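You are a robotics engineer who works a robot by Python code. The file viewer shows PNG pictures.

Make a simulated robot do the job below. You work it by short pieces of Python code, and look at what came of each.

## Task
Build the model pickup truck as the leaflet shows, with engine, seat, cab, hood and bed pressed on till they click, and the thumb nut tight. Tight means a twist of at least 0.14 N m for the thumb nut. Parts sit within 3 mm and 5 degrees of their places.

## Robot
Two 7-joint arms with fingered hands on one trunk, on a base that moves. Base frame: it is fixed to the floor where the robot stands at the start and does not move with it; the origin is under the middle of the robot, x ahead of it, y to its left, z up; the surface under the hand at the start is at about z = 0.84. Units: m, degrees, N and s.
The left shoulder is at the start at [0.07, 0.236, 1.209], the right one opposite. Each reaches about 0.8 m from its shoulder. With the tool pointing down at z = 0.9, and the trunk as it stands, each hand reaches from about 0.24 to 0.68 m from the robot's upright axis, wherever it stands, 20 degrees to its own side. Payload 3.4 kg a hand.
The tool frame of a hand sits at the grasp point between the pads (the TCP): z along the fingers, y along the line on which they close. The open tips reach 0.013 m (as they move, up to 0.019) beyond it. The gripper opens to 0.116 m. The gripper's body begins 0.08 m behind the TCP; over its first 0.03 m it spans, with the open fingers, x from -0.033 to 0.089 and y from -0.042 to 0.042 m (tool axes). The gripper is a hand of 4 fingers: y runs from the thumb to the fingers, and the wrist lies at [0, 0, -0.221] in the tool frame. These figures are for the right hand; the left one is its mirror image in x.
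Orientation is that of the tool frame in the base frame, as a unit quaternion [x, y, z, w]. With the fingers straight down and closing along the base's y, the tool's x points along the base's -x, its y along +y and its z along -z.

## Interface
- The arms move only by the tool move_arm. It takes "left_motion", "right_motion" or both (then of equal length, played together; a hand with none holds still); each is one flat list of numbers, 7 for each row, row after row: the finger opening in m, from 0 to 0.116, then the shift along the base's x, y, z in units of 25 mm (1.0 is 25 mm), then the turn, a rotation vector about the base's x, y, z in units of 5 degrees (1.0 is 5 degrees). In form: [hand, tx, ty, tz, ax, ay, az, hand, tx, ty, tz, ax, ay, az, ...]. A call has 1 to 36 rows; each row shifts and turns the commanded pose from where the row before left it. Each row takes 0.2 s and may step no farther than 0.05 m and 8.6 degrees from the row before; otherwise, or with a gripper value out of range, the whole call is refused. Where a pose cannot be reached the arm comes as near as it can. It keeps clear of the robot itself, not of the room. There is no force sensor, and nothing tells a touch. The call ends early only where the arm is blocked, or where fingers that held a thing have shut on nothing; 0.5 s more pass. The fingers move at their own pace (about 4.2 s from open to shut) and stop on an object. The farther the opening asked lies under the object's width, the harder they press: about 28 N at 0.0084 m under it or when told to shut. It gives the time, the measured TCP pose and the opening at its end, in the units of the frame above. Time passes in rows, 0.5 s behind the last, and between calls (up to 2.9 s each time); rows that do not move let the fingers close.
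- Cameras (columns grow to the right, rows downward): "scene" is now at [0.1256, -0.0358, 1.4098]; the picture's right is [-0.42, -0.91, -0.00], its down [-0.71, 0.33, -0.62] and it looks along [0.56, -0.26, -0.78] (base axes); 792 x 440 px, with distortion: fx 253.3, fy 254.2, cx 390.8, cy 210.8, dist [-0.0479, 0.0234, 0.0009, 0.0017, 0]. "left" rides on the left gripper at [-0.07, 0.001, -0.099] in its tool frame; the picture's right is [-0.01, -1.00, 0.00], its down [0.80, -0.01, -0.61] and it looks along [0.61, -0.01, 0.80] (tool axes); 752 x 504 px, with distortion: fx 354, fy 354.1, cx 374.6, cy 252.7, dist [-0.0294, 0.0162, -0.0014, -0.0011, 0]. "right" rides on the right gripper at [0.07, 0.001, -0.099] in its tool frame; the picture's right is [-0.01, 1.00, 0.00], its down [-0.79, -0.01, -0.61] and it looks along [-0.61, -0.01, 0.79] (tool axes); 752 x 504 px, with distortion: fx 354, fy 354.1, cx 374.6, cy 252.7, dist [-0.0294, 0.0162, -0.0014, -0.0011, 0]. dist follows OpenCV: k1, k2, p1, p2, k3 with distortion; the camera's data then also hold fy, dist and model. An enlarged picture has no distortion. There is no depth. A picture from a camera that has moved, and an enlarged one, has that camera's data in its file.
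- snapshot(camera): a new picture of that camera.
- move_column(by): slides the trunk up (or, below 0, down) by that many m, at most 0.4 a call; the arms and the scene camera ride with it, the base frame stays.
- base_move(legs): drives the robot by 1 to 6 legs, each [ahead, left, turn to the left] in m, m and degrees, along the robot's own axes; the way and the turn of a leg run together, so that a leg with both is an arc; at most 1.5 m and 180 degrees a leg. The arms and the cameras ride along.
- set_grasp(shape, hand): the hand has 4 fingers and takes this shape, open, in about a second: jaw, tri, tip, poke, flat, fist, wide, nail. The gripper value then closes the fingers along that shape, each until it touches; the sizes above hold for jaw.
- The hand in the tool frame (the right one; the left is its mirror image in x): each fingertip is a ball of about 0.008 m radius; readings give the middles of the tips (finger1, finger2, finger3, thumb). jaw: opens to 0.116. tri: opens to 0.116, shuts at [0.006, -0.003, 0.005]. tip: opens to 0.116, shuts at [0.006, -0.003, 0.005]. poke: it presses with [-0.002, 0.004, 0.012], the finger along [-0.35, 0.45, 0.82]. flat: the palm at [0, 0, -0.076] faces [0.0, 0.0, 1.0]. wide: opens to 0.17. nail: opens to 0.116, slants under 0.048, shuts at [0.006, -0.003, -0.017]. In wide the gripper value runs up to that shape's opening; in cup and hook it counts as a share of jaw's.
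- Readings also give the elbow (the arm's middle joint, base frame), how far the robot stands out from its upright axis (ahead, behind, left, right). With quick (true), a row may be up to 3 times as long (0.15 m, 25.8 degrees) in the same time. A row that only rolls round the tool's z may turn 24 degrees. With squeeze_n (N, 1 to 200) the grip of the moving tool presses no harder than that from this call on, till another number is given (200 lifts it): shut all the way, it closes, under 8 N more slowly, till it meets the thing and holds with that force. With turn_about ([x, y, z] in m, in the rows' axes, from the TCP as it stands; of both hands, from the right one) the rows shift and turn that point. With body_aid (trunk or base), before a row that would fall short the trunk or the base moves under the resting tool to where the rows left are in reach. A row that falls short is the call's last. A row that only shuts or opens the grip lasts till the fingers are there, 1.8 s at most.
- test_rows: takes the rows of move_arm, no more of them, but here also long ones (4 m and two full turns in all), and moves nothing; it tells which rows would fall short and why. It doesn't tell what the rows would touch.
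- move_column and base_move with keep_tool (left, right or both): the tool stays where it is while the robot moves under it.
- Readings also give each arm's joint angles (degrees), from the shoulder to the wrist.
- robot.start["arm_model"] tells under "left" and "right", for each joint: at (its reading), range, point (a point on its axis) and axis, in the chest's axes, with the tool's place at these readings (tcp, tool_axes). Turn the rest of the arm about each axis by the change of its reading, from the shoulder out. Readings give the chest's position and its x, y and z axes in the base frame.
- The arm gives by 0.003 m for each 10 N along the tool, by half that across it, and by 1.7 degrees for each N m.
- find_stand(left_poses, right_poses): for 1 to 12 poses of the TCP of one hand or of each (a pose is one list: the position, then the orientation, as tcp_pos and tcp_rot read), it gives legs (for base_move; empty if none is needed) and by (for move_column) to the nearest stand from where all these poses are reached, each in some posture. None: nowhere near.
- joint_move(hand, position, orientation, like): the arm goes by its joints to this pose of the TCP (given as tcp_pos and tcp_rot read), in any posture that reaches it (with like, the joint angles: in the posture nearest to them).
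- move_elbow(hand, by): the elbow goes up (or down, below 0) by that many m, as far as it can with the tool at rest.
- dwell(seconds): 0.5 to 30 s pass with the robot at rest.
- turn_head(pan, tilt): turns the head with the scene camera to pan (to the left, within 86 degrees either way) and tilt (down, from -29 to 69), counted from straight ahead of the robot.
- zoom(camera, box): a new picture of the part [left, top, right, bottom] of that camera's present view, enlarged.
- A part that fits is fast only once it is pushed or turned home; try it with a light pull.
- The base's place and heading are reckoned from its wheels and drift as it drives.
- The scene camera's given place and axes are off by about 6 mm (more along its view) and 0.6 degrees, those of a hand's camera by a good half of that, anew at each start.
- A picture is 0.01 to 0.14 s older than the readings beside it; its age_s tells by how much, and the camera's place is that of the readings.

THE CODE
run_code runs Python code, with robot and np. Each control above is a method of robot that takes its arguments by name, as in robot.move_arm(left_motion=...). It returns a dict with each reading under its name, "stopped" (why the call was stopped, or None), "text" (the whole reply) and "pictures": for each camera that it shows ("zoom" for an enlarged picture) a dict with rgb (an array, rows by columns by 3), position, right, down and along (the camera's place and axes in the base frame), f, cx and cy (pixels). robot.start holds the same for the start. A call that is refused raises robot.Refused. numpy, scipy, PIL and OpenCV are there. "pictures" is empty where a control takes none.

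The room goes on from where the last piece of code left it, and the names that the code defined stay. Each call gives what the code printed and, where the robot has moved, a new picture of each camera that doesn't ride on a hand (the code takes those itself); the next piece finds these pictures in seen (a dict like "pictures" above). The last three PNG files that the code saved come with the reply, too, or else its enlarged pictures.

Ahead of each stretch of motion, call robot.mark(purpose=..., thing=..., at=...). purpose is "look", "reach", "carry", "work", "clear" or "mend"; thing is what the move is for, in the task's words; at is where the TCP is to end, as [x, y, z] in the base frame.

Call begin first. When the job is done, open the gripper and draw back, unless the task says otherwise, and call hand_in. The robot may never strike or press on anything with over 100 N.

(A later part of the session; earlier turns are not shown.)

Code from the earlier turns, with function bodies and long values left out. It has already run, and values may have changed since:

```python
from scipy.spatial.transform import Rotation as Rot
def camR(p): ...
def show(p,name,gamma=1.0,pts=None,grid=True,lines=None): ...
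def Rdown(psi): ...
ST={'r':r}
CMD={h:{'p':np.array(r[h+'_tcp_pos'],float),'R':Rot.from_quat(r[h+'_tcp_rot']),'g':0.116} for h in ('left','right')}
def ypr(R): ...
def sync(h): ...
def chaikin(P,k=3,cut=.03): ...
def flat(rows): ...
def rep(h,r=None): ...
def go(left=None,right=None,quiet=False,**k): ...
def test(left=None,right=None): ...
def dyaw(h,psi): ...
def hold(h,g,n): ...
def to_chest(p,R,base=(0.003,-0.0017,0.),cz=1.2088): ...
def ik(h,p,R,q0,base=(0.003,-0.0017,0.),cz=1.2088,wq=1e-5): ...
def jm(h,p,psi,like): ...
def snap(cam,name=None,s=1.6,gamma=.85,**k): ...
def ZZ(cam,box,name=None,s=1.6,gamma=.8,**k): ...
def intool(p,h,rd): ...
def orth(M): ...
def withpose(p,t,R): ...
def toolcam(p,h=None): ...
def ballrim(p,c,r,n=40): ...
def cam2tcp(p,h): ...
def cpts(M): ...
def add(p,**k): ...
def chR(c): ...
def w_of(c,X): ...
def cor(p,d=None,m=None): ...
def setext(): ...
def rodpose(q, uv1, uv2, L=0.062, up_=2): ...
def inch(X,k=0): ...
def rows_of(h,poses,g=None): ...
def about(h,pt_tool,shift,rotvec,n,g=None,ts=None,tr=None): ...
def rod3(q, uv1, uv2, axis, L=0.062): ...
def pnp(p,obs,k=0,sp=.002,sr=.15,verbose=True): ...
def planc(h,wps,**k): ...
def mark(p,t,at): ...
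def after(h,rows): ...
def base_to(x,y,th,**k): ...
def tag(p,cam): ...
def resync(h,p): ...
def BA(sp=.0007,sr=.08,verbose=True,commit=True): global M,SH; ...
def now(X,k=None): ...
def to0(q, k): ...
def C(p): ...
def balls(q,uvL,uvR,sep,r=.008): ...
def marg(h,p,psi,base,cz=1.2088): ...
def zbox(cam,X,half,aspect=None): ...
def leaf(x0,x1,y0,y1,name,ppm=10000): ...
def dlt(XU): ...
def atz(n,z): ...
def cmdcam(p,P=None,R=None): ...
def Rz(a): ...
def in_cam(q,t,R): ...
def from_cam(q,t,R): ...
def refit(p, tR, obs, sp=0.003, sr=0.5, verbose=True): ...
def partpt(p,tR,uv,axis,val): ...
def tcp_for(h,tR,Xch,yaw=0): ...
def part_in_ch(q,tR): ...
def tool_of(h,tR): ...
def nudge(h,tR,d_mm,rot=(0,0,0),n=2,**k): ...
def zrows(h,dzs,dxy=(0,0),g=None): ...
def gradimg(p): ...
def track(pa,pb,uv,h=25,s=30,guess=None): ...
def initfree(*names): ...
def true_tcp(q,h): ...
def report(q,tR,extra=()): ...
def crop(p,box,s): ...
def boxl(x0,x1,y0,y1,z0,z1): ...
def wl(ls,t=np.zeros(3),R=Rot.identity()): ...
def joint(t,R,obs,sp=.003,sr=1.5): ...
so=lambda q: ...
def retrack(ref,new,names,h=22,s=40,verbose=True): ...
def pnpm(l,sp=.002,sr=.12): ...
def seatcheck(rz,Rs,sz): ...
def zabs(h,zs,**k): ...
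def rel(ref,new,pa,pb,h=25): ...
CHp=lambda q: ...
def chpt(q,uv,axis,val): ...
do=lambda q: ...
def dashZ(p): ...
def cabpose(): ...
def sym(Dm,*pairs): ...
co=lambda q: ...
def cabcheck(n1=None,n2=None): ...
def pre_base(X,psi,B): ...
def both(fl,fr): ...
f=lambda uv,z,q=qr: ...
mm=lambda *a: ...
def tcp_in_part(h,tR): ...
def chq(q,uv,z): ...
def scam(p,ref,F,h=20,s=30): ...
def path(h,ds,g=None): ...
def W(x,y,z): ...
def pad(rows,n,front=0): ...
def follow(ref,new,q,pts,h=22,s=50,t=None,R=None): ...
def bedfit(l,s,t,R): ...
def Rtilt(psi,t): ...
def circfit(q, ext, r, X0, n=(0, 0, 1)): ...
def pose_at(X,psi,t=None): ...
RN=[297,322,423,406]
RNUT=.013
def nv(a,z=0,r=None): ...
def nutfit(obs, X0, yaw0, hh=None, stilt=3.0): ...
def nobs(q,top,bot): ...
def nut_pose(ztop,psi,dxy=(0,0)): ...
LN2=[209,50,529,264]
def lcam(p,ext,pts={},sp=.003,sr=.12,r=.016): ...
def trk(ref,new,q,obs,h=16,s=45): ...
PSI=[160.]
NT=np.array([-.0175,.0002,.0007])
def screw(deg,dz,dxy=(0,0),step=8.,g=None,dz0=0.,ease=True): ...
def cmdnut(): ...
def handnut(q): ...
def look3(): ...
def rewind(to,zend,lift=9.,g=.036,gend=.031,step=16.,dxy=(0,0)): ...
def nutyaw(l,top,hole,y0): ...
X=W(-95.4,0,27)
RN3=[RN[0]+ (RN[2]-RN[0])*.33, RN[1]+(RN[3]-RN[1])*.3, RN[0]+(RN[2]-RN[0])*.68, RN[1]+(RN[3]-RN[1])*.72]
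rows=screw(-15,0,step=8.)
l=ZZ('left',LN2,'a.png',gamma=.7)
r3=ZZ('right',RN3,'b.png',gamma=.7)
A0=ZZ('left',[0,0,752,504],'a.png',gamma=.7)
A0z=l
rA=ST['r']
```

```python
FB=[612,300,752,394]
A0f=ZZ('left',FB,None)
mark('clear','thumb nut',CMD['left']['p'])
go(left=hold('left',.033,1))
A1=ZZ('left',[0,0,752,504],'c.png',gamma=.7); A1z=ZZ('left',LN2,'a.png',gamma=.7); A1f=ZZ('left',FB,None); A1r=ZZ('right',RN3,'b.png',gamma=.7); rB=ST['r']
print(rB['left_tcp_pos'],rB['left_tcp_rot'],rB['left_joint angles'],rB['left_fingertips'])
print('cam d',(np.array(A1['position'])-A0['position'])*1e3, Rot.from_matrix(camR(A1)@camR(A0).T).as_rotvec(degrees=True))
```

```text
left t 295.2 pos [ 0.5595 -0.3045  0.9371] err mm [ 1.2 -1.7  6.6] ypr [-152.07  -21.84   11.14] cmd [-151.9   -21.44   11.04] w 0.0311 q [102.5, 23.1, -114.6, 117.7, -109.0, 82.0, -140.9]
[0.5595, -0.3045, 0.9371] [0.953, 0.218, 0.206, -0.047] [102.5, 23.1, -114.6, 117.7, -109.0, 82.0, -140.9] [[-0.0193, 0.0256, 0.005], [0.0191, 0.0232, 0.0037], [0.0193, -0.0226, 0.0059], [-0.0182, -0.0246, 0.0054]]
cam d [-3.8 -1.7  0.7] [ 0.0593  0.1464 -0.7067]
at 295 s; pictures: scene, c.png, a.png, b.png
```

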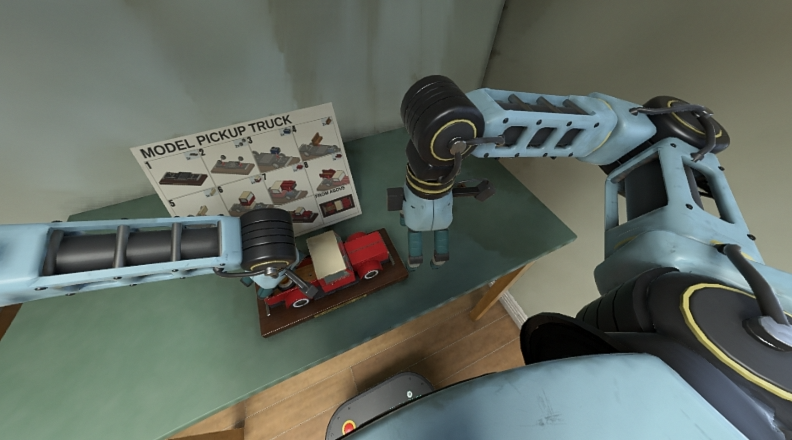

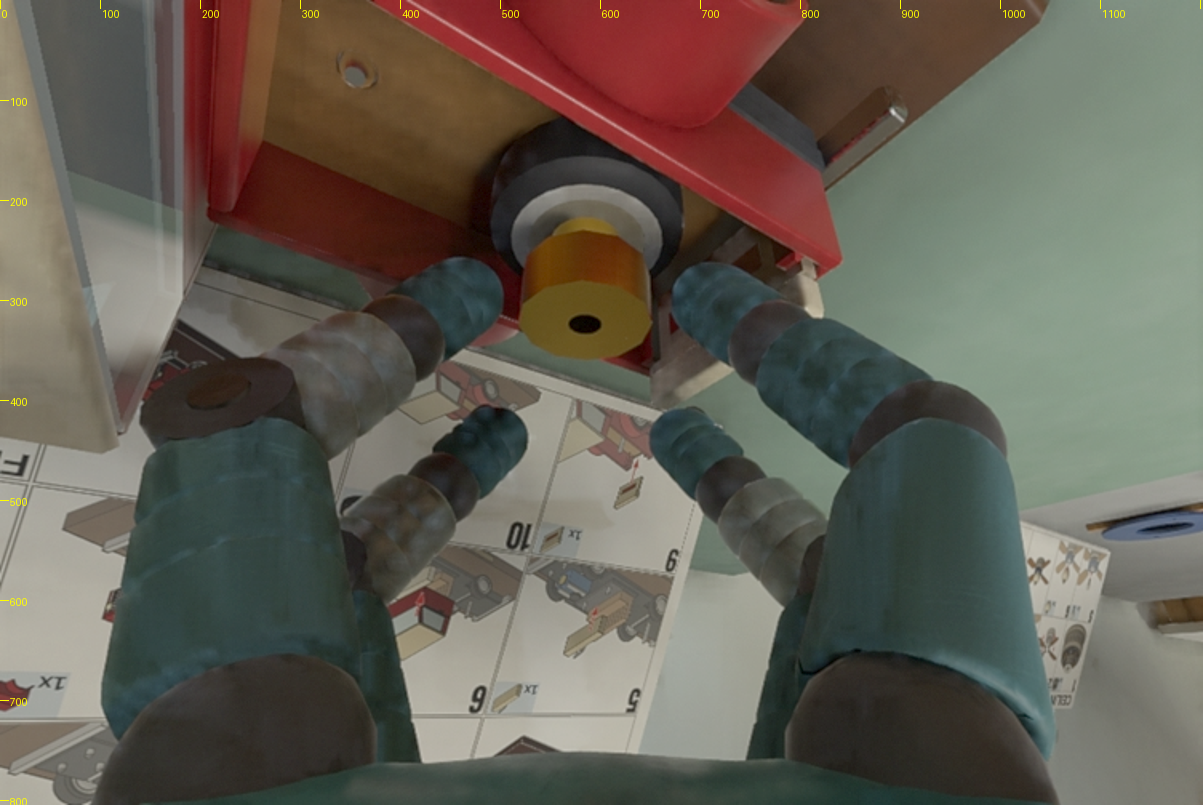

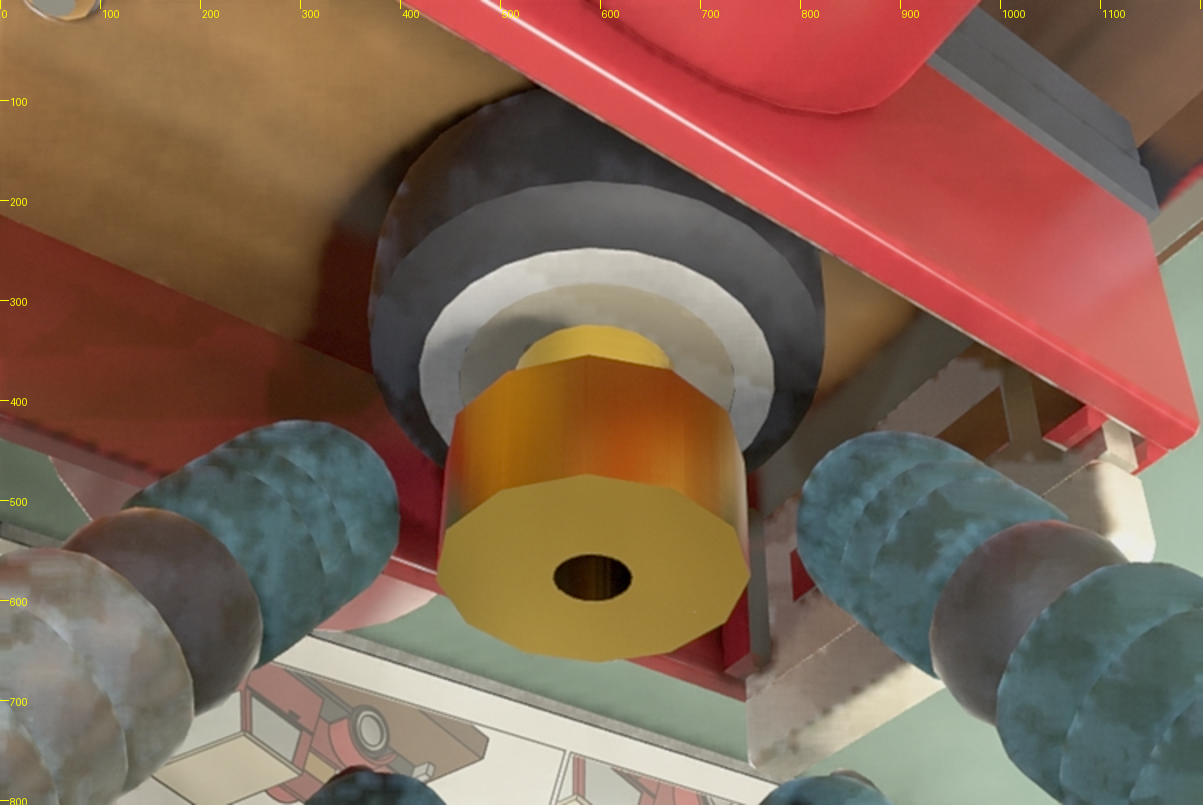

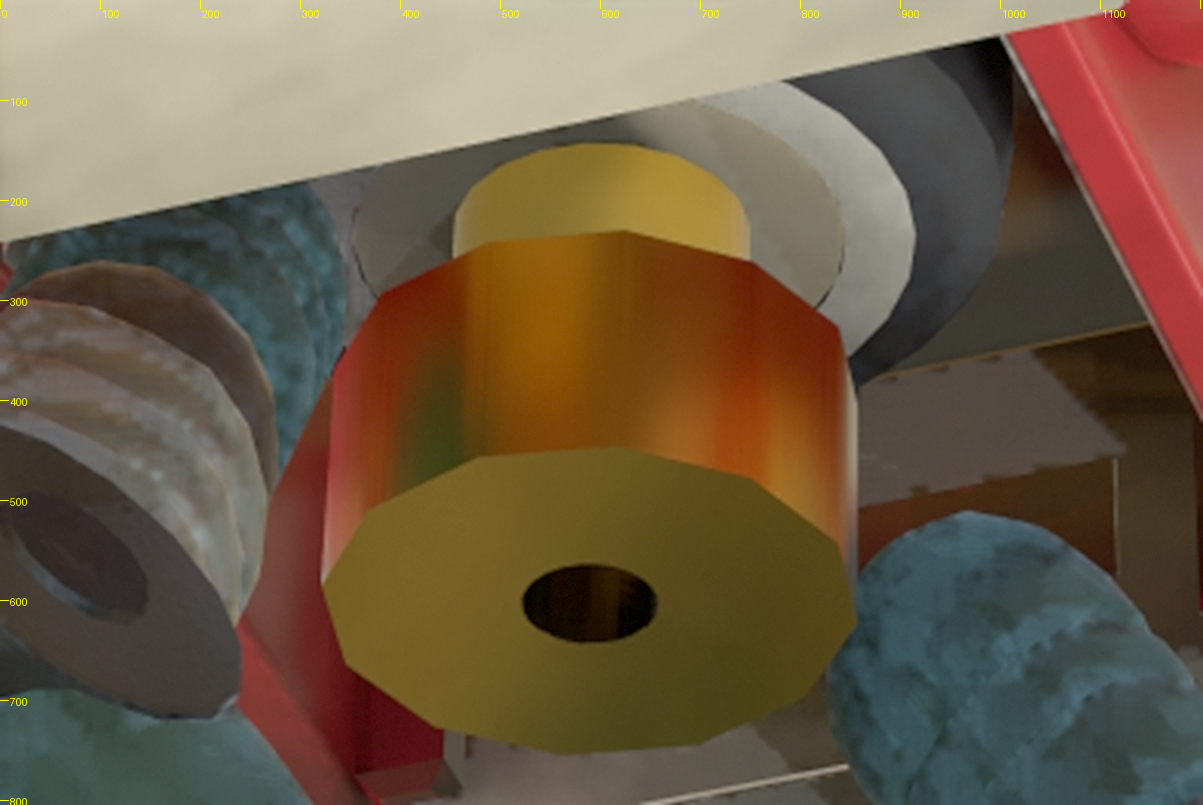

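```python
import cv2
def tool_pose(q): 
    p,R=true_tcp(q,'left'); return p,R
def nut_in_tool(q,hole,vl,vr,vf):
    # top-face points on a level plane: solve height from known radius
    def f(z):
        P=[np.array(q['position'])+(lambda d:d*(z-q['position'][2])/d[2])(camR(q)@np.array([(u-q['cx'])/q['f'],(v-q['cy'])/q.get('fy',q['f']),1])) for u,v in (hole,vl,vr,vf)]
        return P
    zs=np.linspace(.92,.94,201); z=zs[np.argmin([abs(np.linalg.norm(f(z)[1]-f(z)[2])-2*RNUT) for z in zs])]
    X=f(z)[0]; p,R=tool_pose(q); t=R.inv().apply(X-p); return X,t,R
for q,a in ((A0z,((592,546),(431,540),(752,542),(588,435))),(A1z,((593,578),(437,572),(750,575),(589,474)))):
    X,t,R=nut_in_tool(q,*a); tip=np.array([-.019,.0007,.0046]); d=R.apply(t-tip); h=R.apply([-1,0,0]); h[2]=0; h/=np.linalg.norm(h)
    print(X.round(4),(t*1e3).round(2),'nut off tips: toward cam %.2f, above %.2f'%(d@h*1e3,d[2]*1e3))
print(RNUT)
# far-field rotation
g0=cv2.cvtColor(np.ascontiguousarray(A0f['rgb']),cv2.COLOR_RGB2GRAY); g1=cv2.cvtColor(np.ascontiguousarray(A1f['rgb']),cv2.COLOR_RGB2GRAY)
m=np.zeros_like(g0); m[:,520:1100]=255
p0=cv2.goodFeaturesToTrack(g0,60,.02,15,mask=m); p1,st,er=cv2.calcOpticalFlowPyrLK(g0,g1,p0,None,winSize=(41,41),maxLevel=4)
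def ray(q,uv): 
    d=np.c_[(uv[:,0]-q['cx'])/q['f'],(uv[:,1]-q['cy'])/q.get('fy',q['f']),np.ones(len(uv))]; return (camR(A0f)@d.T).T
d0=ray(A0f,p0[:,0]); d1=ray(A1f,p1[:,0]); az=np.degrees(np.arctan2(d1[:,1],d1[:,0])-np.arctan2(d0[:,1],d0[:,0])); print('far az shift',np.median(az),np.percentile(az,[20,80]),np.degrees(np.arctan2(d0[:,1],d0[:,0])).mean())
am=robot.start['arm_model']['left']; print(am)
```

```text
[ 0.5456 -0.3116  0.9315] [-20.26   0.47  -0.63] nut off tips: toward cam 3.30, above 4.25
[ 0.5451 -0.3127  0.9328] [-16.91   0.4    0.04] nut off tips: toward cam -0.03, above 5.02
0.013
far az shift 0.49545029457280876 [0.489  0.5052] 67.97553501214485
{'at': [96.04, 1.82, -80.68, 61.44, -89.26, 101.14, -29.81], 'range': [[-66.0, 170.0], [-23.0, 147.0], [-147.0, 147.0], [2.0, 144.0], [-164.0, 164.0], [-115.0, 115.0], [-172.0, 172.0]], 'point': [[0.0669, 0.1711, 0.0], [0.0669, 0.238, -0.0001], [0.1484, 0.2406, 0.0087], [0.339, 0.2184, 0.0341], [0.4112, 0.1501, 0.0537], [0.5117, -0.0255, 0.0944], [0.5119, -0.0256, 0.0394]], 'axis': [[0.0, -1.0, 0.0016], [-0.1077, 0.0016, 0.9942], [-0.9937, -0.0319, -0.1076], [0.1114, -0.1634, -0.9803], [-0.487, 0.8508, -0.1972], [0.8676, 0.4972, 0.0026], [-0.0042, 0.0022, 1.0]], 'slides': [False, False, False, False, False, False, False], 'tcp': [0.5126, -0.026, -0.1271], 'tool_axes': [[-1.0, -0.0001, -0.0042], [-0.0001, 1.0, -0.0022], [0.0042, -0.0022, -1.0]]}
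at 295 s; pictures: none, as the robot has not moved
```

```python
mark('work','thumb nut',CMD['left']['p'])
go(left=hold('left',.006,2),squeeze_n=200)
B0f=ZZ('left',FB,None); B0z=ZZ('left',LN2,'c.png',gamma=.7); rC=ST['r']; print(rC['left_fingertips'])
rows=screw(-10,0,step=4.)
mark('work','thumb nut',CMD['left']['p']+np.array(rows)[:,1:4].sum(0)*.025)
go(left=rows); PSI[0]-=10
B1f=ZZ('left',FB,None); B1z=ZZ('left',LN2,'a.png',gamma=.7); B1r=ZZ('right',RN3,'b.png',gamma=.7); B1=ZZ('left',[0,0,752,504],None); rD=ST['r']; print(rD['left_fingertips'])
```

```text
left t 296.3 pos [ 0.5594 -0.3032  0.9358] err mm [ 1.1 -0.4  5.3] ypr [-152.21  -21.88   11.  ] cmd [-151.9   -21.44   11.04] w 0.0177 q [102.5, 23.1, -114.7, 117.8, -109.2, 81.9, -140.9]
[[-0.0193, 0.0169, 0.0051], [0.0187, 0.005, -0.0001], [0.0193, -0.0047, -0.0002], [-0.0179, -0.0161, 0.0049]]
left t 297.6 pos [ 0.5585 -0.3049  0.9366] err mm [-0.8  0.5  6.1] ypr [-162.17  -23.21    7.24] cmd [-162.57  -23.02    7.  ] w 0.0178 q [103.4, 25.2, -115.8, 120.3, -111.9, 78.4, -148.7]
[[-0.0194, 0.0176, 0.0051], [0.0187, 0.005, -0.0001], [0.0193, -0.0047, -0.0002], [-0.0188, -0.0161, 0.0035]]
at 298 s; pictures: scene, c.png, a.png, b.png
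```

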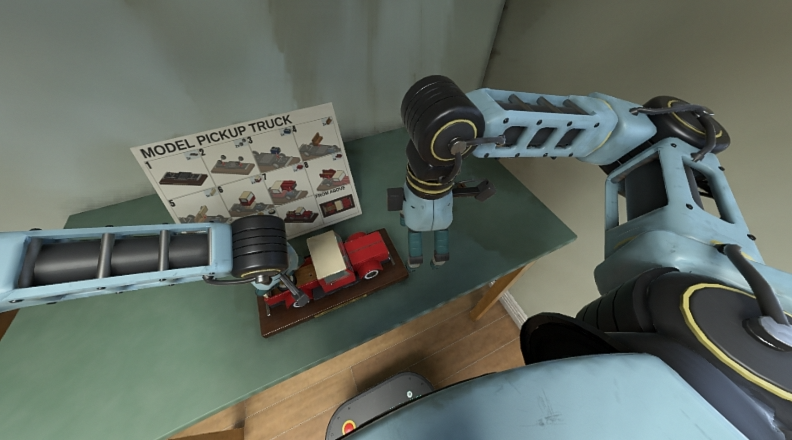

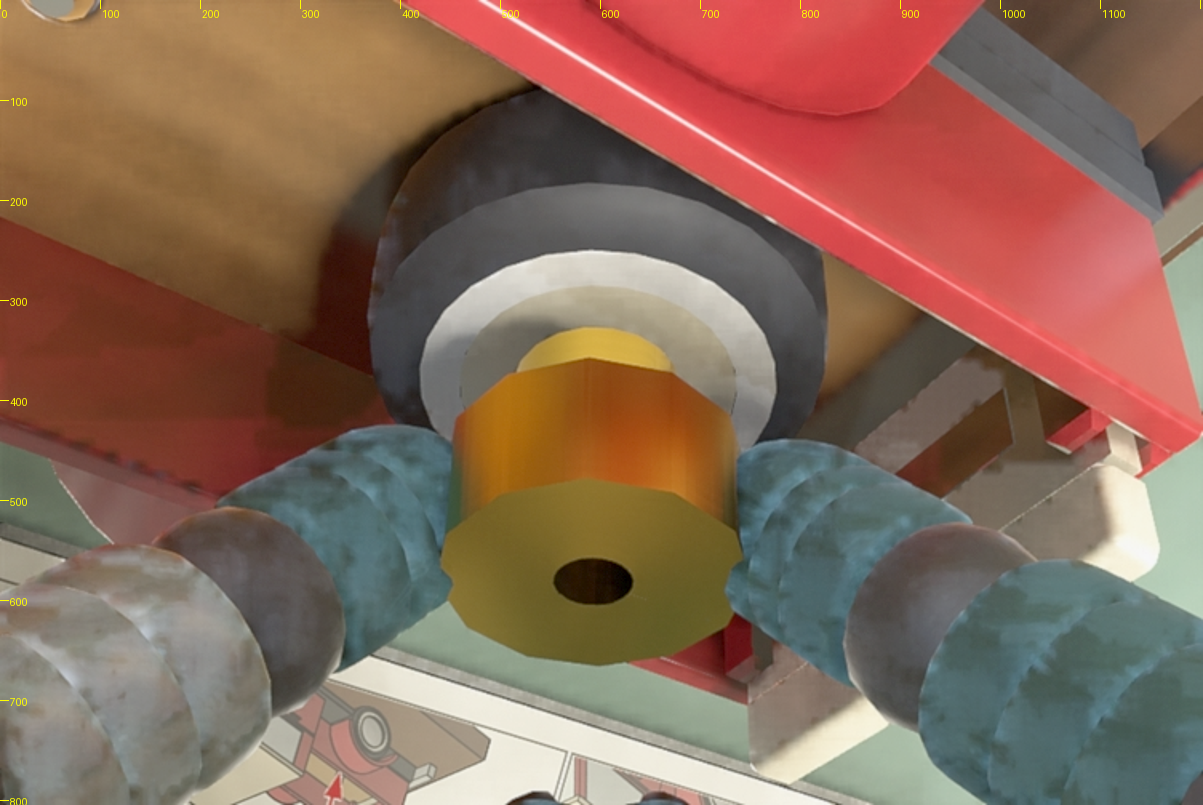

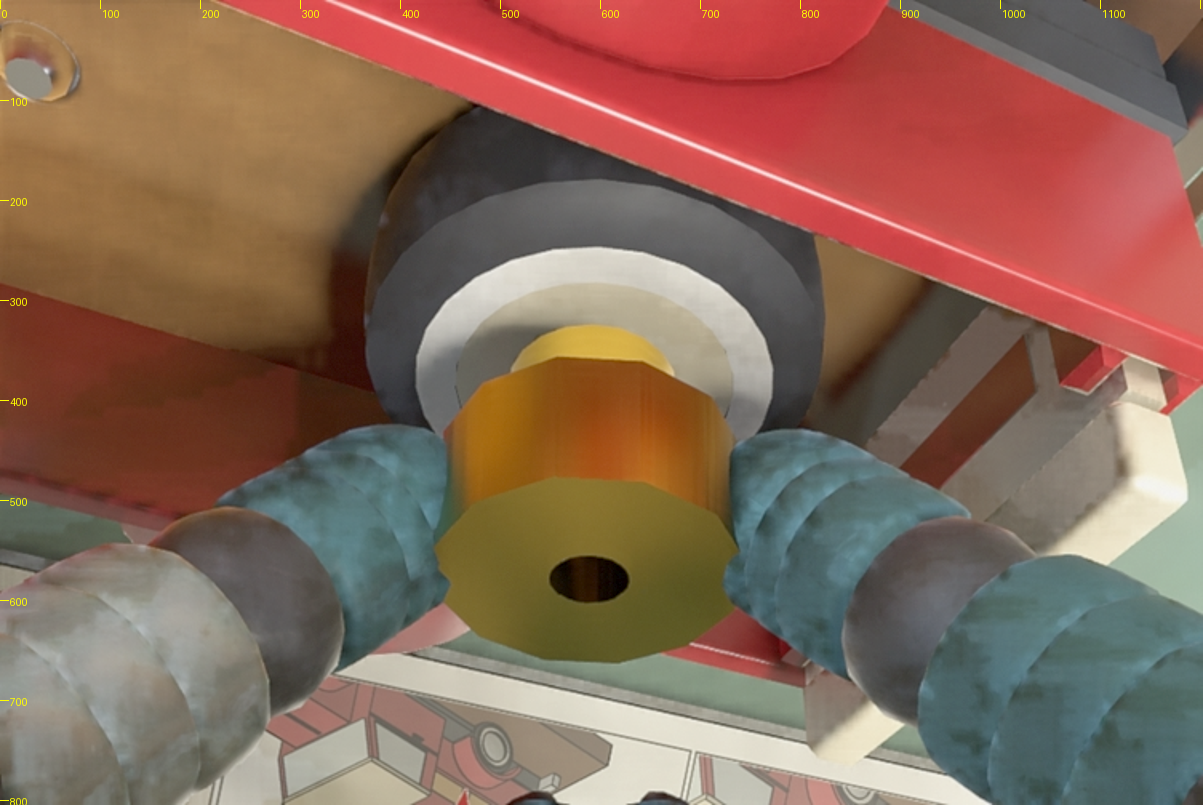

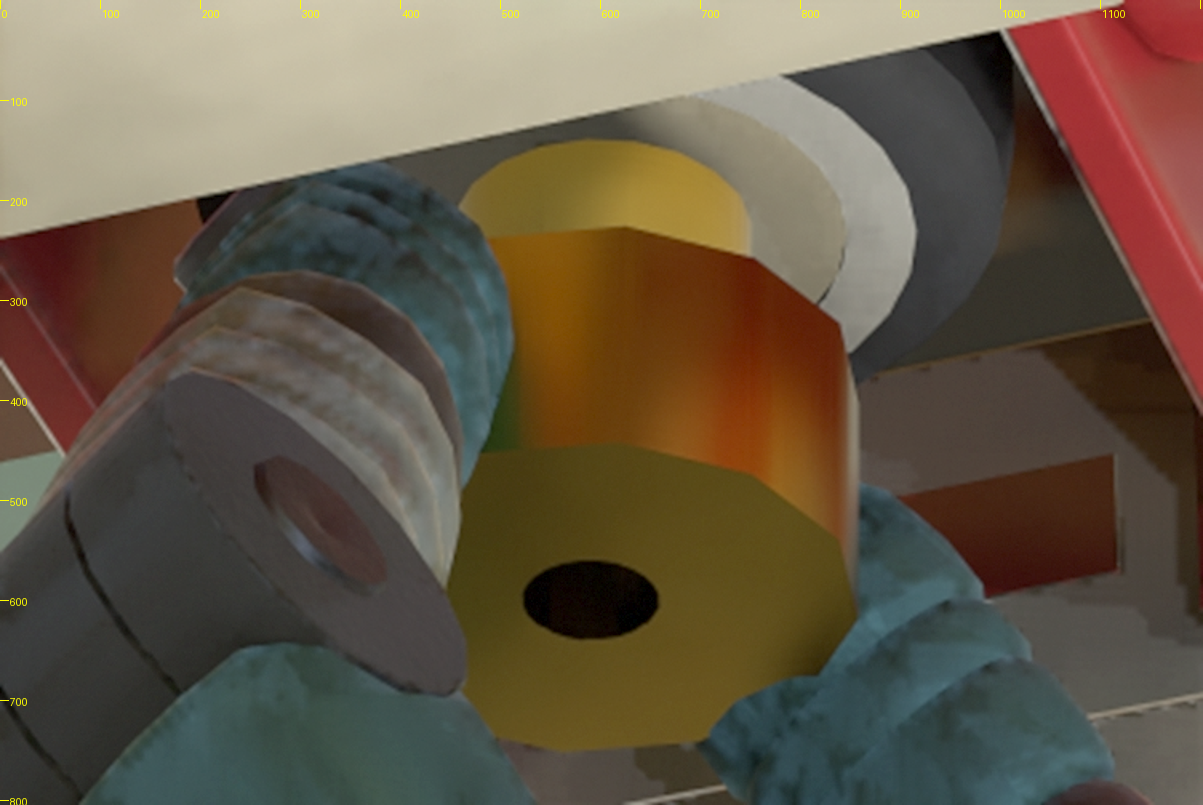

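```python
LB=[270,340,460,467]; LB2=[0,290,150,390]
B1l=ZZ('left',LB,None); B1m=ZZ('left',LB2,None); show(B1f,'a.png',.8)
mark('clear','thumb nut',CMD['left']['p'])
go(left=hold('left',.036,1))
B2f=ZZ('left',FB,'b.png'); B2l=ZZ('left',LB,None); B2m=ZZ('left',LB2,None); B2z=ZZ('left',LN2,'c.png',gamma=.7); B2=ZZ('left',[0,0,752,504],None); rE=ST['r']
def flow(q0,q1,mask=None):
    g0=cv2.cvtColor(np.ascontiguousarray(q0['rgb']),cv2.COLOR_RGB2GRAY); g1=cv2.cvtColor(np.ascontiguousarray(q1['rgb']),cv2.COLOR_RGB2GRAY)
    m=np.zeros_like(g0); m[:,slice(*mask) if mask else slice(None)]=255
    p0=cv2.goodFeaturesToTrack(g0,80,.02,15,mask=m); p1,st,er=cv2.calcOpticalFlowPyrLK(g0,g1,p0,None,winSize=(41,41),maxLevel=3)
    def ray(q,uv): 
        d=np.c_[(uv[:,0]-q['cx'])/q['f'],(uv[:,1]-q['cy'])/q.get('fy',q['f']),np.ones(len(uv))]; return (camR(q0)@d.T).T
    d0=ray(q0,p0[:,0]); d1=ray(q1,p1[:,0]); az=np.degrees(np.arctan2(d1[:,1],d1[:,0])-np.arctan2(d0[:,1],d0[:,0])); print('az shift',np.median(az).round(3),np.percentile(az,[25,75]).round(3),'at az',np.degrees(np.arctan2(d0[:,1],d0[:,0])).mean().round(1),len(az))
flow(B1f,B2f,(520,1150)); flow(B1l,B2l,(100,1100)); flow(B1m,B2m,(0,600))
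print('cam d',(np.array(B2['position'])-B1['position'])*1e3, Rot.from_matrix(camR(B2)@camR(B1).T).as_rotvec(degrees=True))
print(rD['left_joint angles'],rE['left_joint angles'])
```

```text
left t 298.7 pos [ 0.559  -0.3059  0.9382] err mm [-0.3 -0.5  7.7] ypr [-162.9  -23.4    7. ] cmd [-162.57  -23.02    7.  ] w 0.0353 q [103.5, 25.3, -115.7, 120.4, -111.8, 78.2, -149.2]
az shift 0.53 [0.529 0.533] at az 60.6 80
az shift 0.47 [0.46  0.484] at az 16.4 80
az shift 0.583 [-0.249  0.588] at az -28.2 80
cam d [ 0.6 -0.8  1.7] [ 0.0596  0.1738 -0.5548]
[103.4, 25.2, -115.8, 120.3, -111.9, 78.4, -148.7] [103.5, 25.3, -115.7, 120.4, -111.8, 78.2, -149.2]
at 299 s; pictures: scene, a.png, b.png, c.png
```

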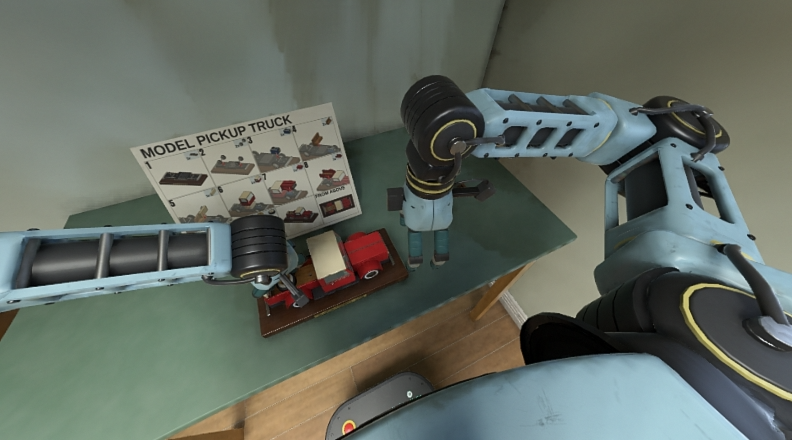

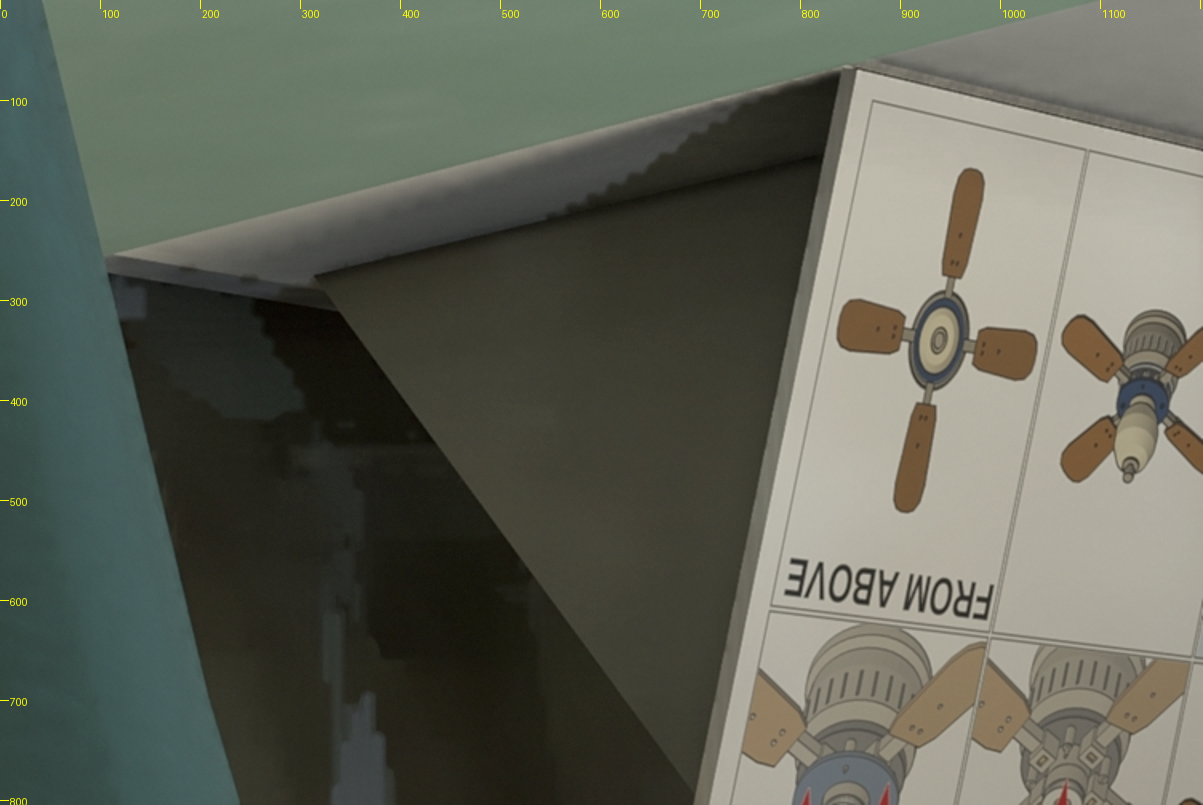

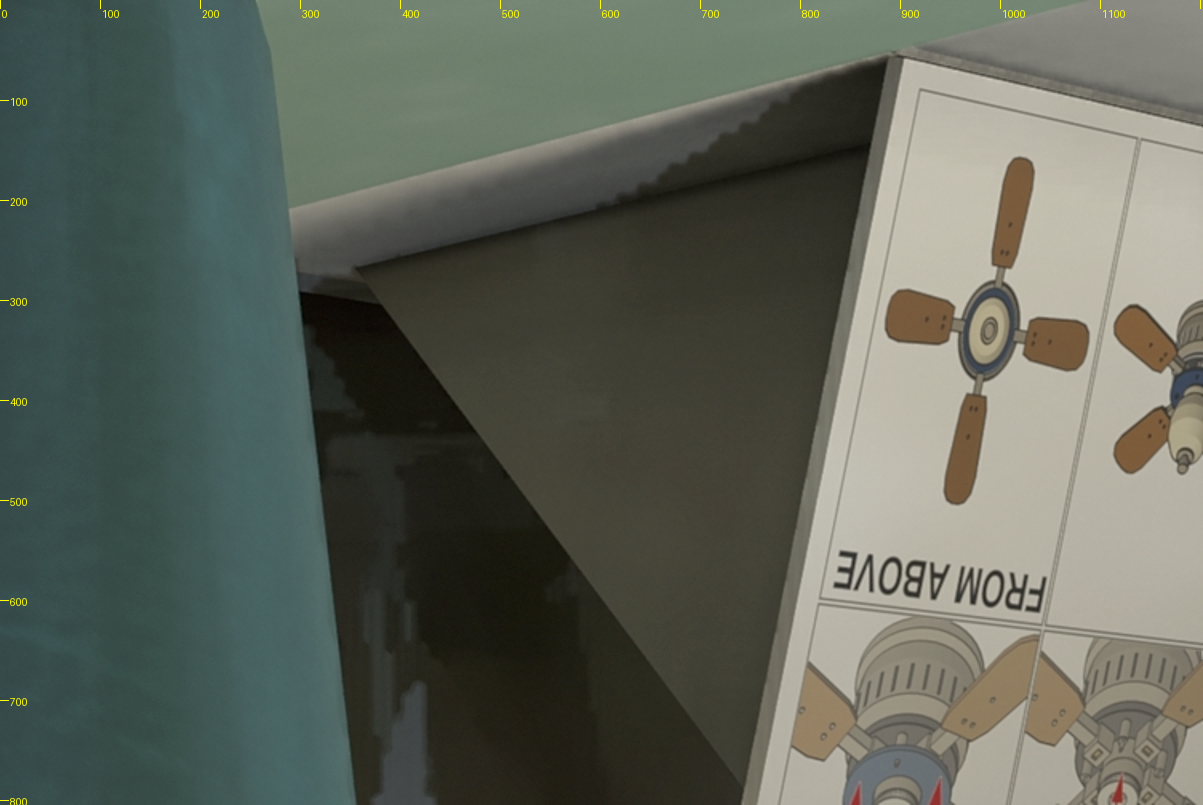

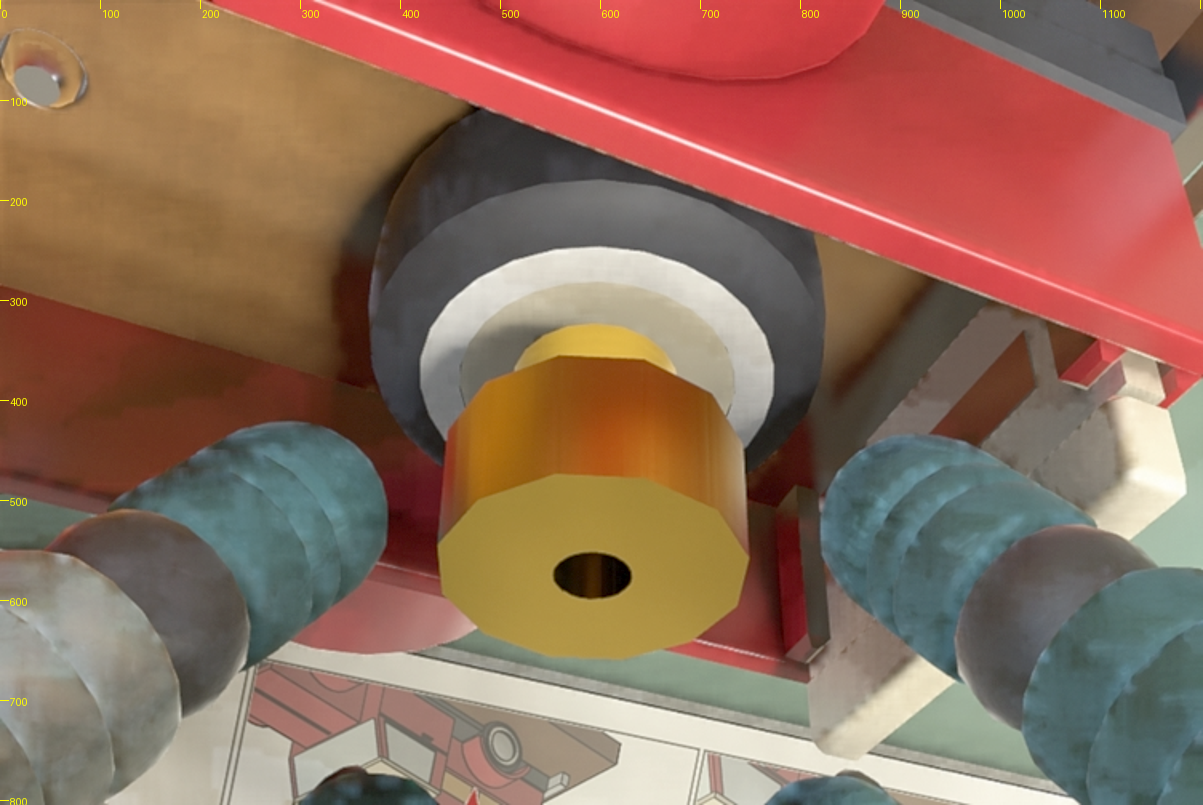

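```python
p0=CMD['left']['p'].copy(); end=np.array([0.50,-0.16,1.045])
pts=[p0+[0,0,.008],p0+[0,0,.028],p0+[0,.003,.055],p0+[-.006,.018,.082],p0+[-.018,.046,.102],p0+[-.034,.082,.112],p0+[-.048,.117,.114],end+[0.002,-.006,0],end]
rows=rows_of('left',[(p,CMD['left']['R']) for p in pts],[.036,.04,.048,.056,.064,.07,.07,.07,.07])
test(left=rows)
```

```text
left hand would fall short: row 7, 8 (row 7: joint 4 at its end (1 is at the shoulder); short by 0.004 m and 0.0 degrees; the last pose is in reach with the trunk moved by -0.1 m; with body_aid the robot looks for a place from which the rows are in reach)
left fingertips at the last pose, as now bent (base frame): [[0.492, -0.189, 1.039], [0.525, -0.178, 1.056], [0.512, -0.132, 1.056], [0.479, -0.139, 1.04]]
at 299 s; pictures: scene
```

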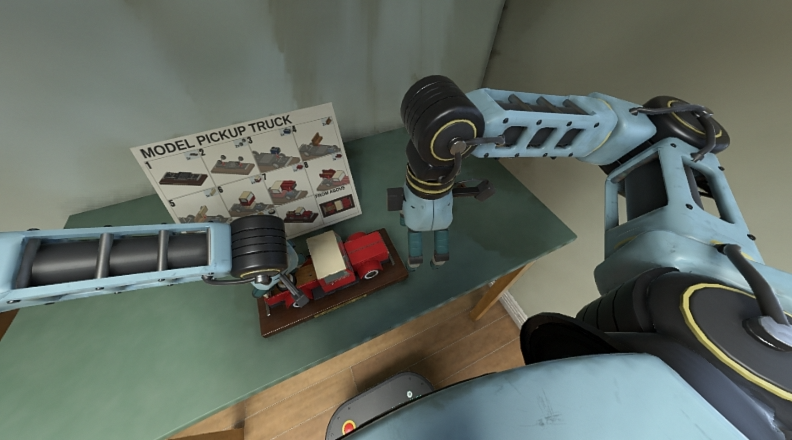

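```python
from scipy.spatial.transform import Slerp
end=np.array([0.55,-0.16,1.04])
pts=[p0+[0,0,.008],p0+[0,0,.028],p0+[0,.003,.055],p0+[-.001,.018,.081],p0+[-.003,.046,.099],p0+[-.006,.082,.108],p0+[-.008,.117,.1095],end+[0,-.007,0],end]
sl=Slerp([0,1],Rot.concatenate([CMD['left']['R'],Rdown(-150)])); ts=[0,0,.08,.25,.46,.67,.86,.97,1]
rows=rows_of('left',[(p,sl(t)) for p,t in zip(pts,ts)],[.036,.04,.046,.052,.058,.064,.07,.07,.07])
t=robot.test_rows(left_motion=flat(rows)); print(t['text'][:300])
if 'every row is in reach' in t['text']:
    mark('clear','thumb nut',end); go(left=rows)
    s1=ZZ('scene',[235,215,425,320],'a.png',gamma=.75); s2=ZZ('scene',[120,95,380,275],'b.png',gamma=.9); s3=ZZ('right',[0,0,752,504],'c.png',gamma=.8)
```

```text
left hand would fall short: row 8, 9 (row 8: joint 7 at its end (1 is at the shoulder); short by 0.011 m and 2.0 degrees; another posture of the arm reaches the last pose; with body_aid the robot looks for a place from which the rows are in reach)
left fingertips at the last pose, as now bent (base
at 299 s; pictures: scene
```

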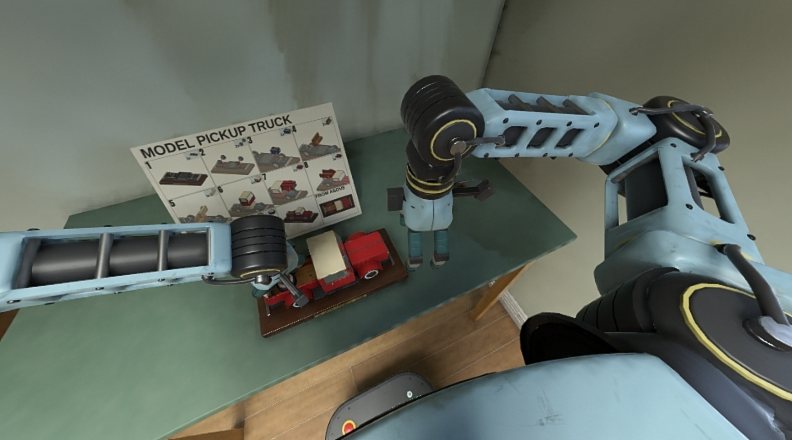

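```python
end=np.array([0.55,-0.16,1.04])
pts=[p0+[0,0,.008],p0+[0,0,.028],p0+[0,.002,.052],p0+[-.001,.011,.074],p0+[-.002,.028,.092],p0+[-.004,.051,.103],p0+[-.006,.077,.108],p0+[-.007,.103,.1095],p0+[-.008,.126,.1095],end+[0,-.006,0],end]
sl=Slerp([0,1],Rot.concatenate([CMD['left']['R'],Rdown(-120)])); ts=[0,0,.06,.19,.34,.5,.66,.81,.92,.98,1]
rows=rows_of('left',[(p,sl(t)) for p,t in zip(pts,ts)],[.036,.04,.045,.05,.055,.06,.065,.07,.07,.07,.07])
print(np.linalg.norm(np.array(rows)[:,4:],axis=1).max()*5)
t=robot.test_rows(left_motion=flat(rows)); print(t['text'][:300])
if 'every row is in reach' in t['text']:
    mark('clear','thumb nut',end); go(left=rows)
    s1=ZZ('scene',[235,215,425,320],'a.png',gamma=.75); s2=ZZ('scene',[120,95,380,275],'b.png',gamma=.9); s3=ZZ('right',[0,0,752,504],'c.png',gamma=.8)
```

```text
7.973282797782842
every row is in reach
left fingertips at the last pose, as now bent (base frame): [[0.563, -0.189, 1.042], [0.58, -0.156, 1.043], [0.539, -0.131, 1.043], [0.519, -0.162, 1.042]]
left t 301.4 pos [ 0.5506 -0.1582  1.0467] err mm [0.6 1.8 6.7] ypr [-120.16    0.     -0.  ] cmd [-120.    0.   -0.] w 0.0701 q [113.7, 62.5, -104.9, 120.4, -77.6, 90.0, -147.8]
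at 301 s; pictures: scene, a.png, b.png, c.png
```

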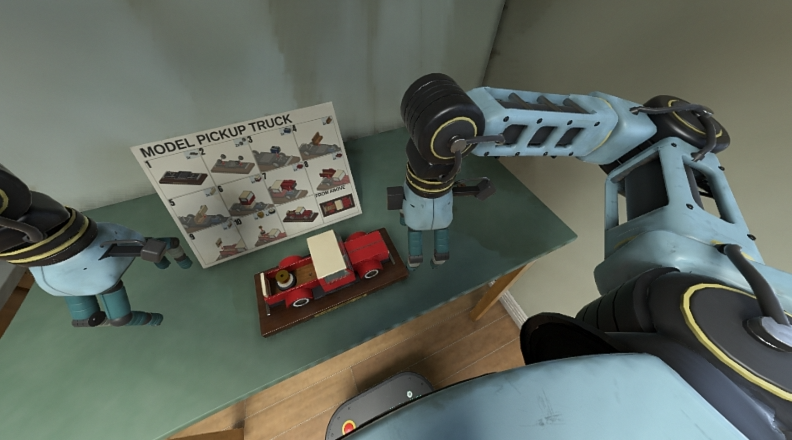

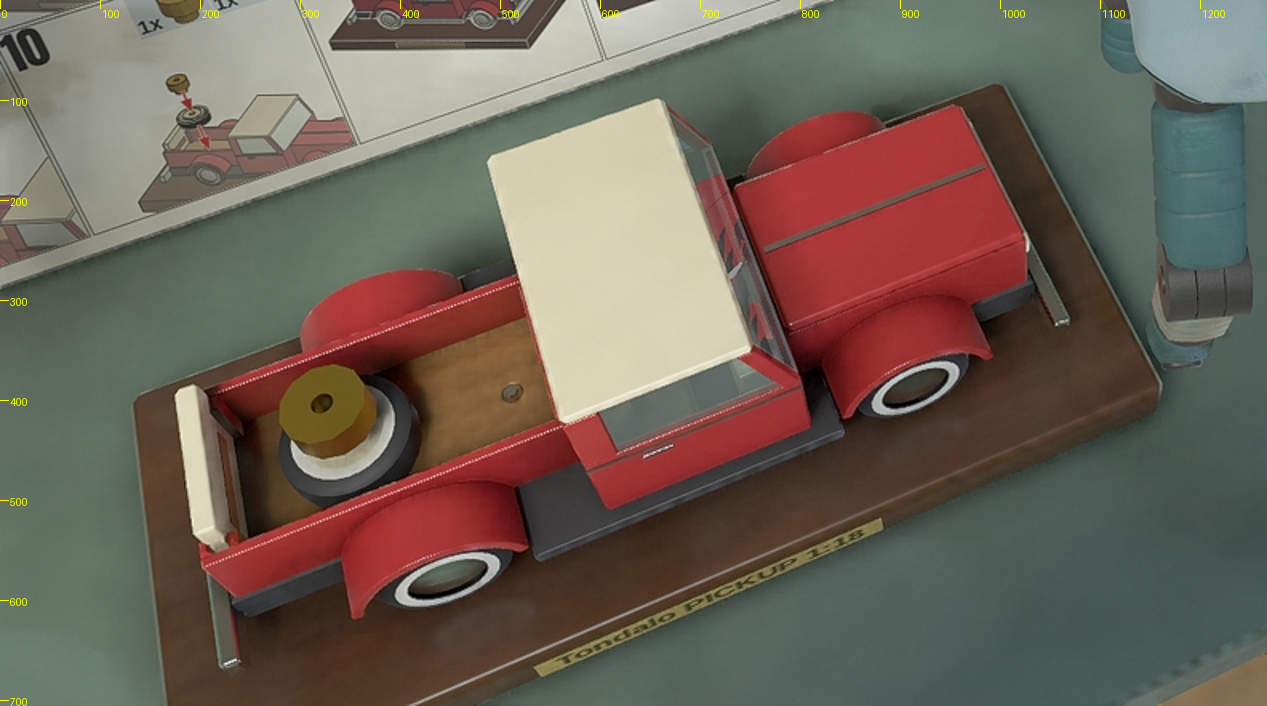

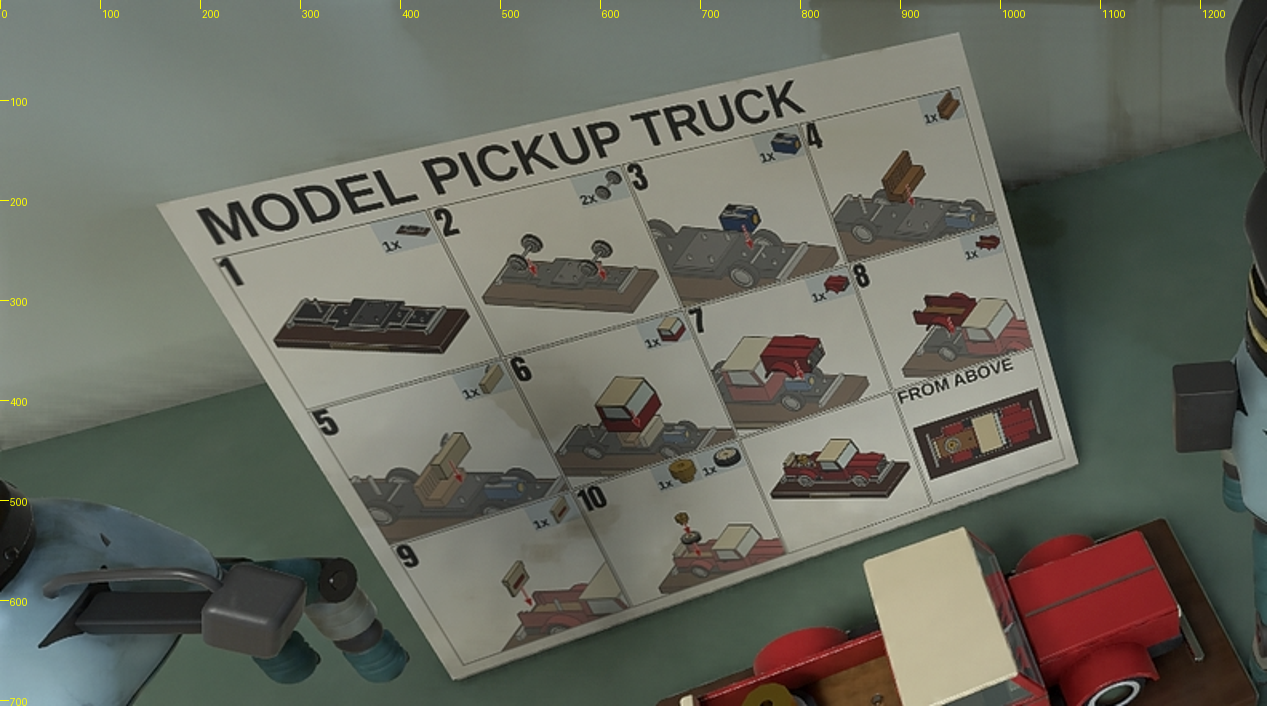

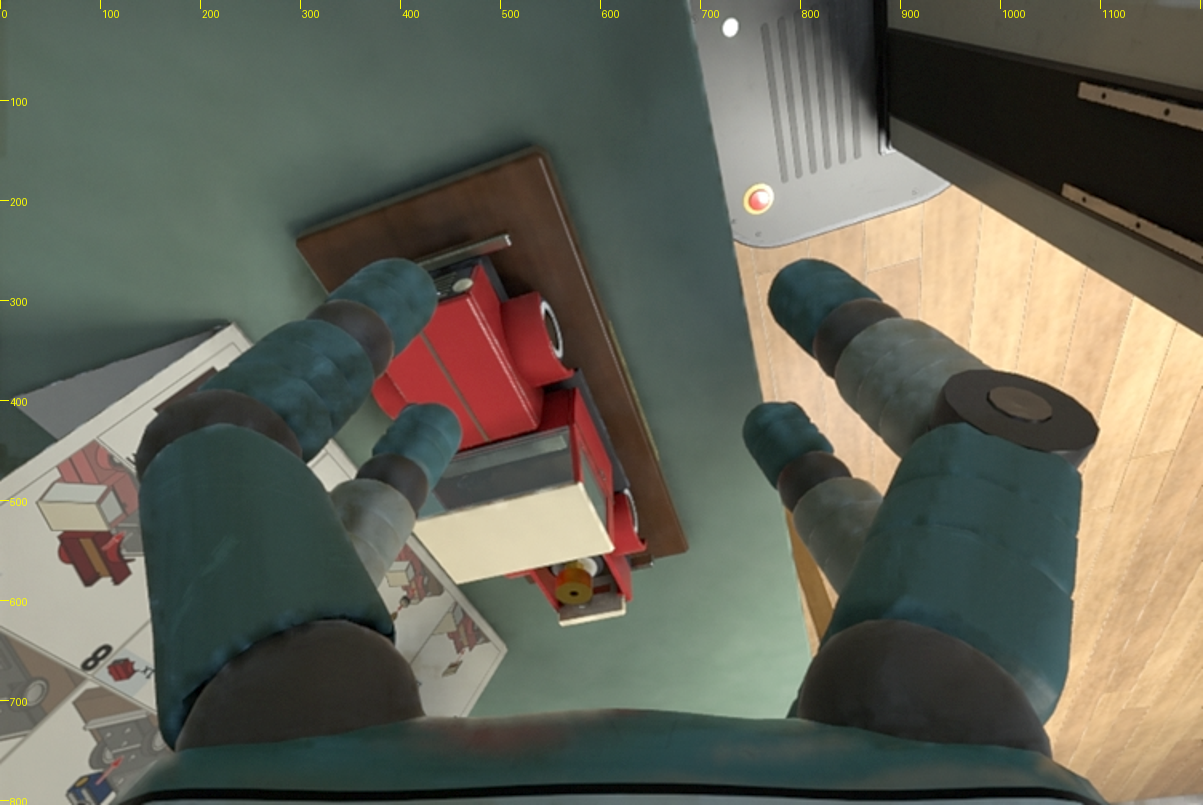

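```python
ZZ('scene',[275,186,365,236],'a.png',gamma=.8); ZZ('scene',[200,206,300,262],'b.png',gamma=.8); ZZ('scene',[240,258,330,308],'c.png',gamma=.75); print('ok')
```

```text
ok
at 301 s; pictures: a.png, b.png, c.png
```

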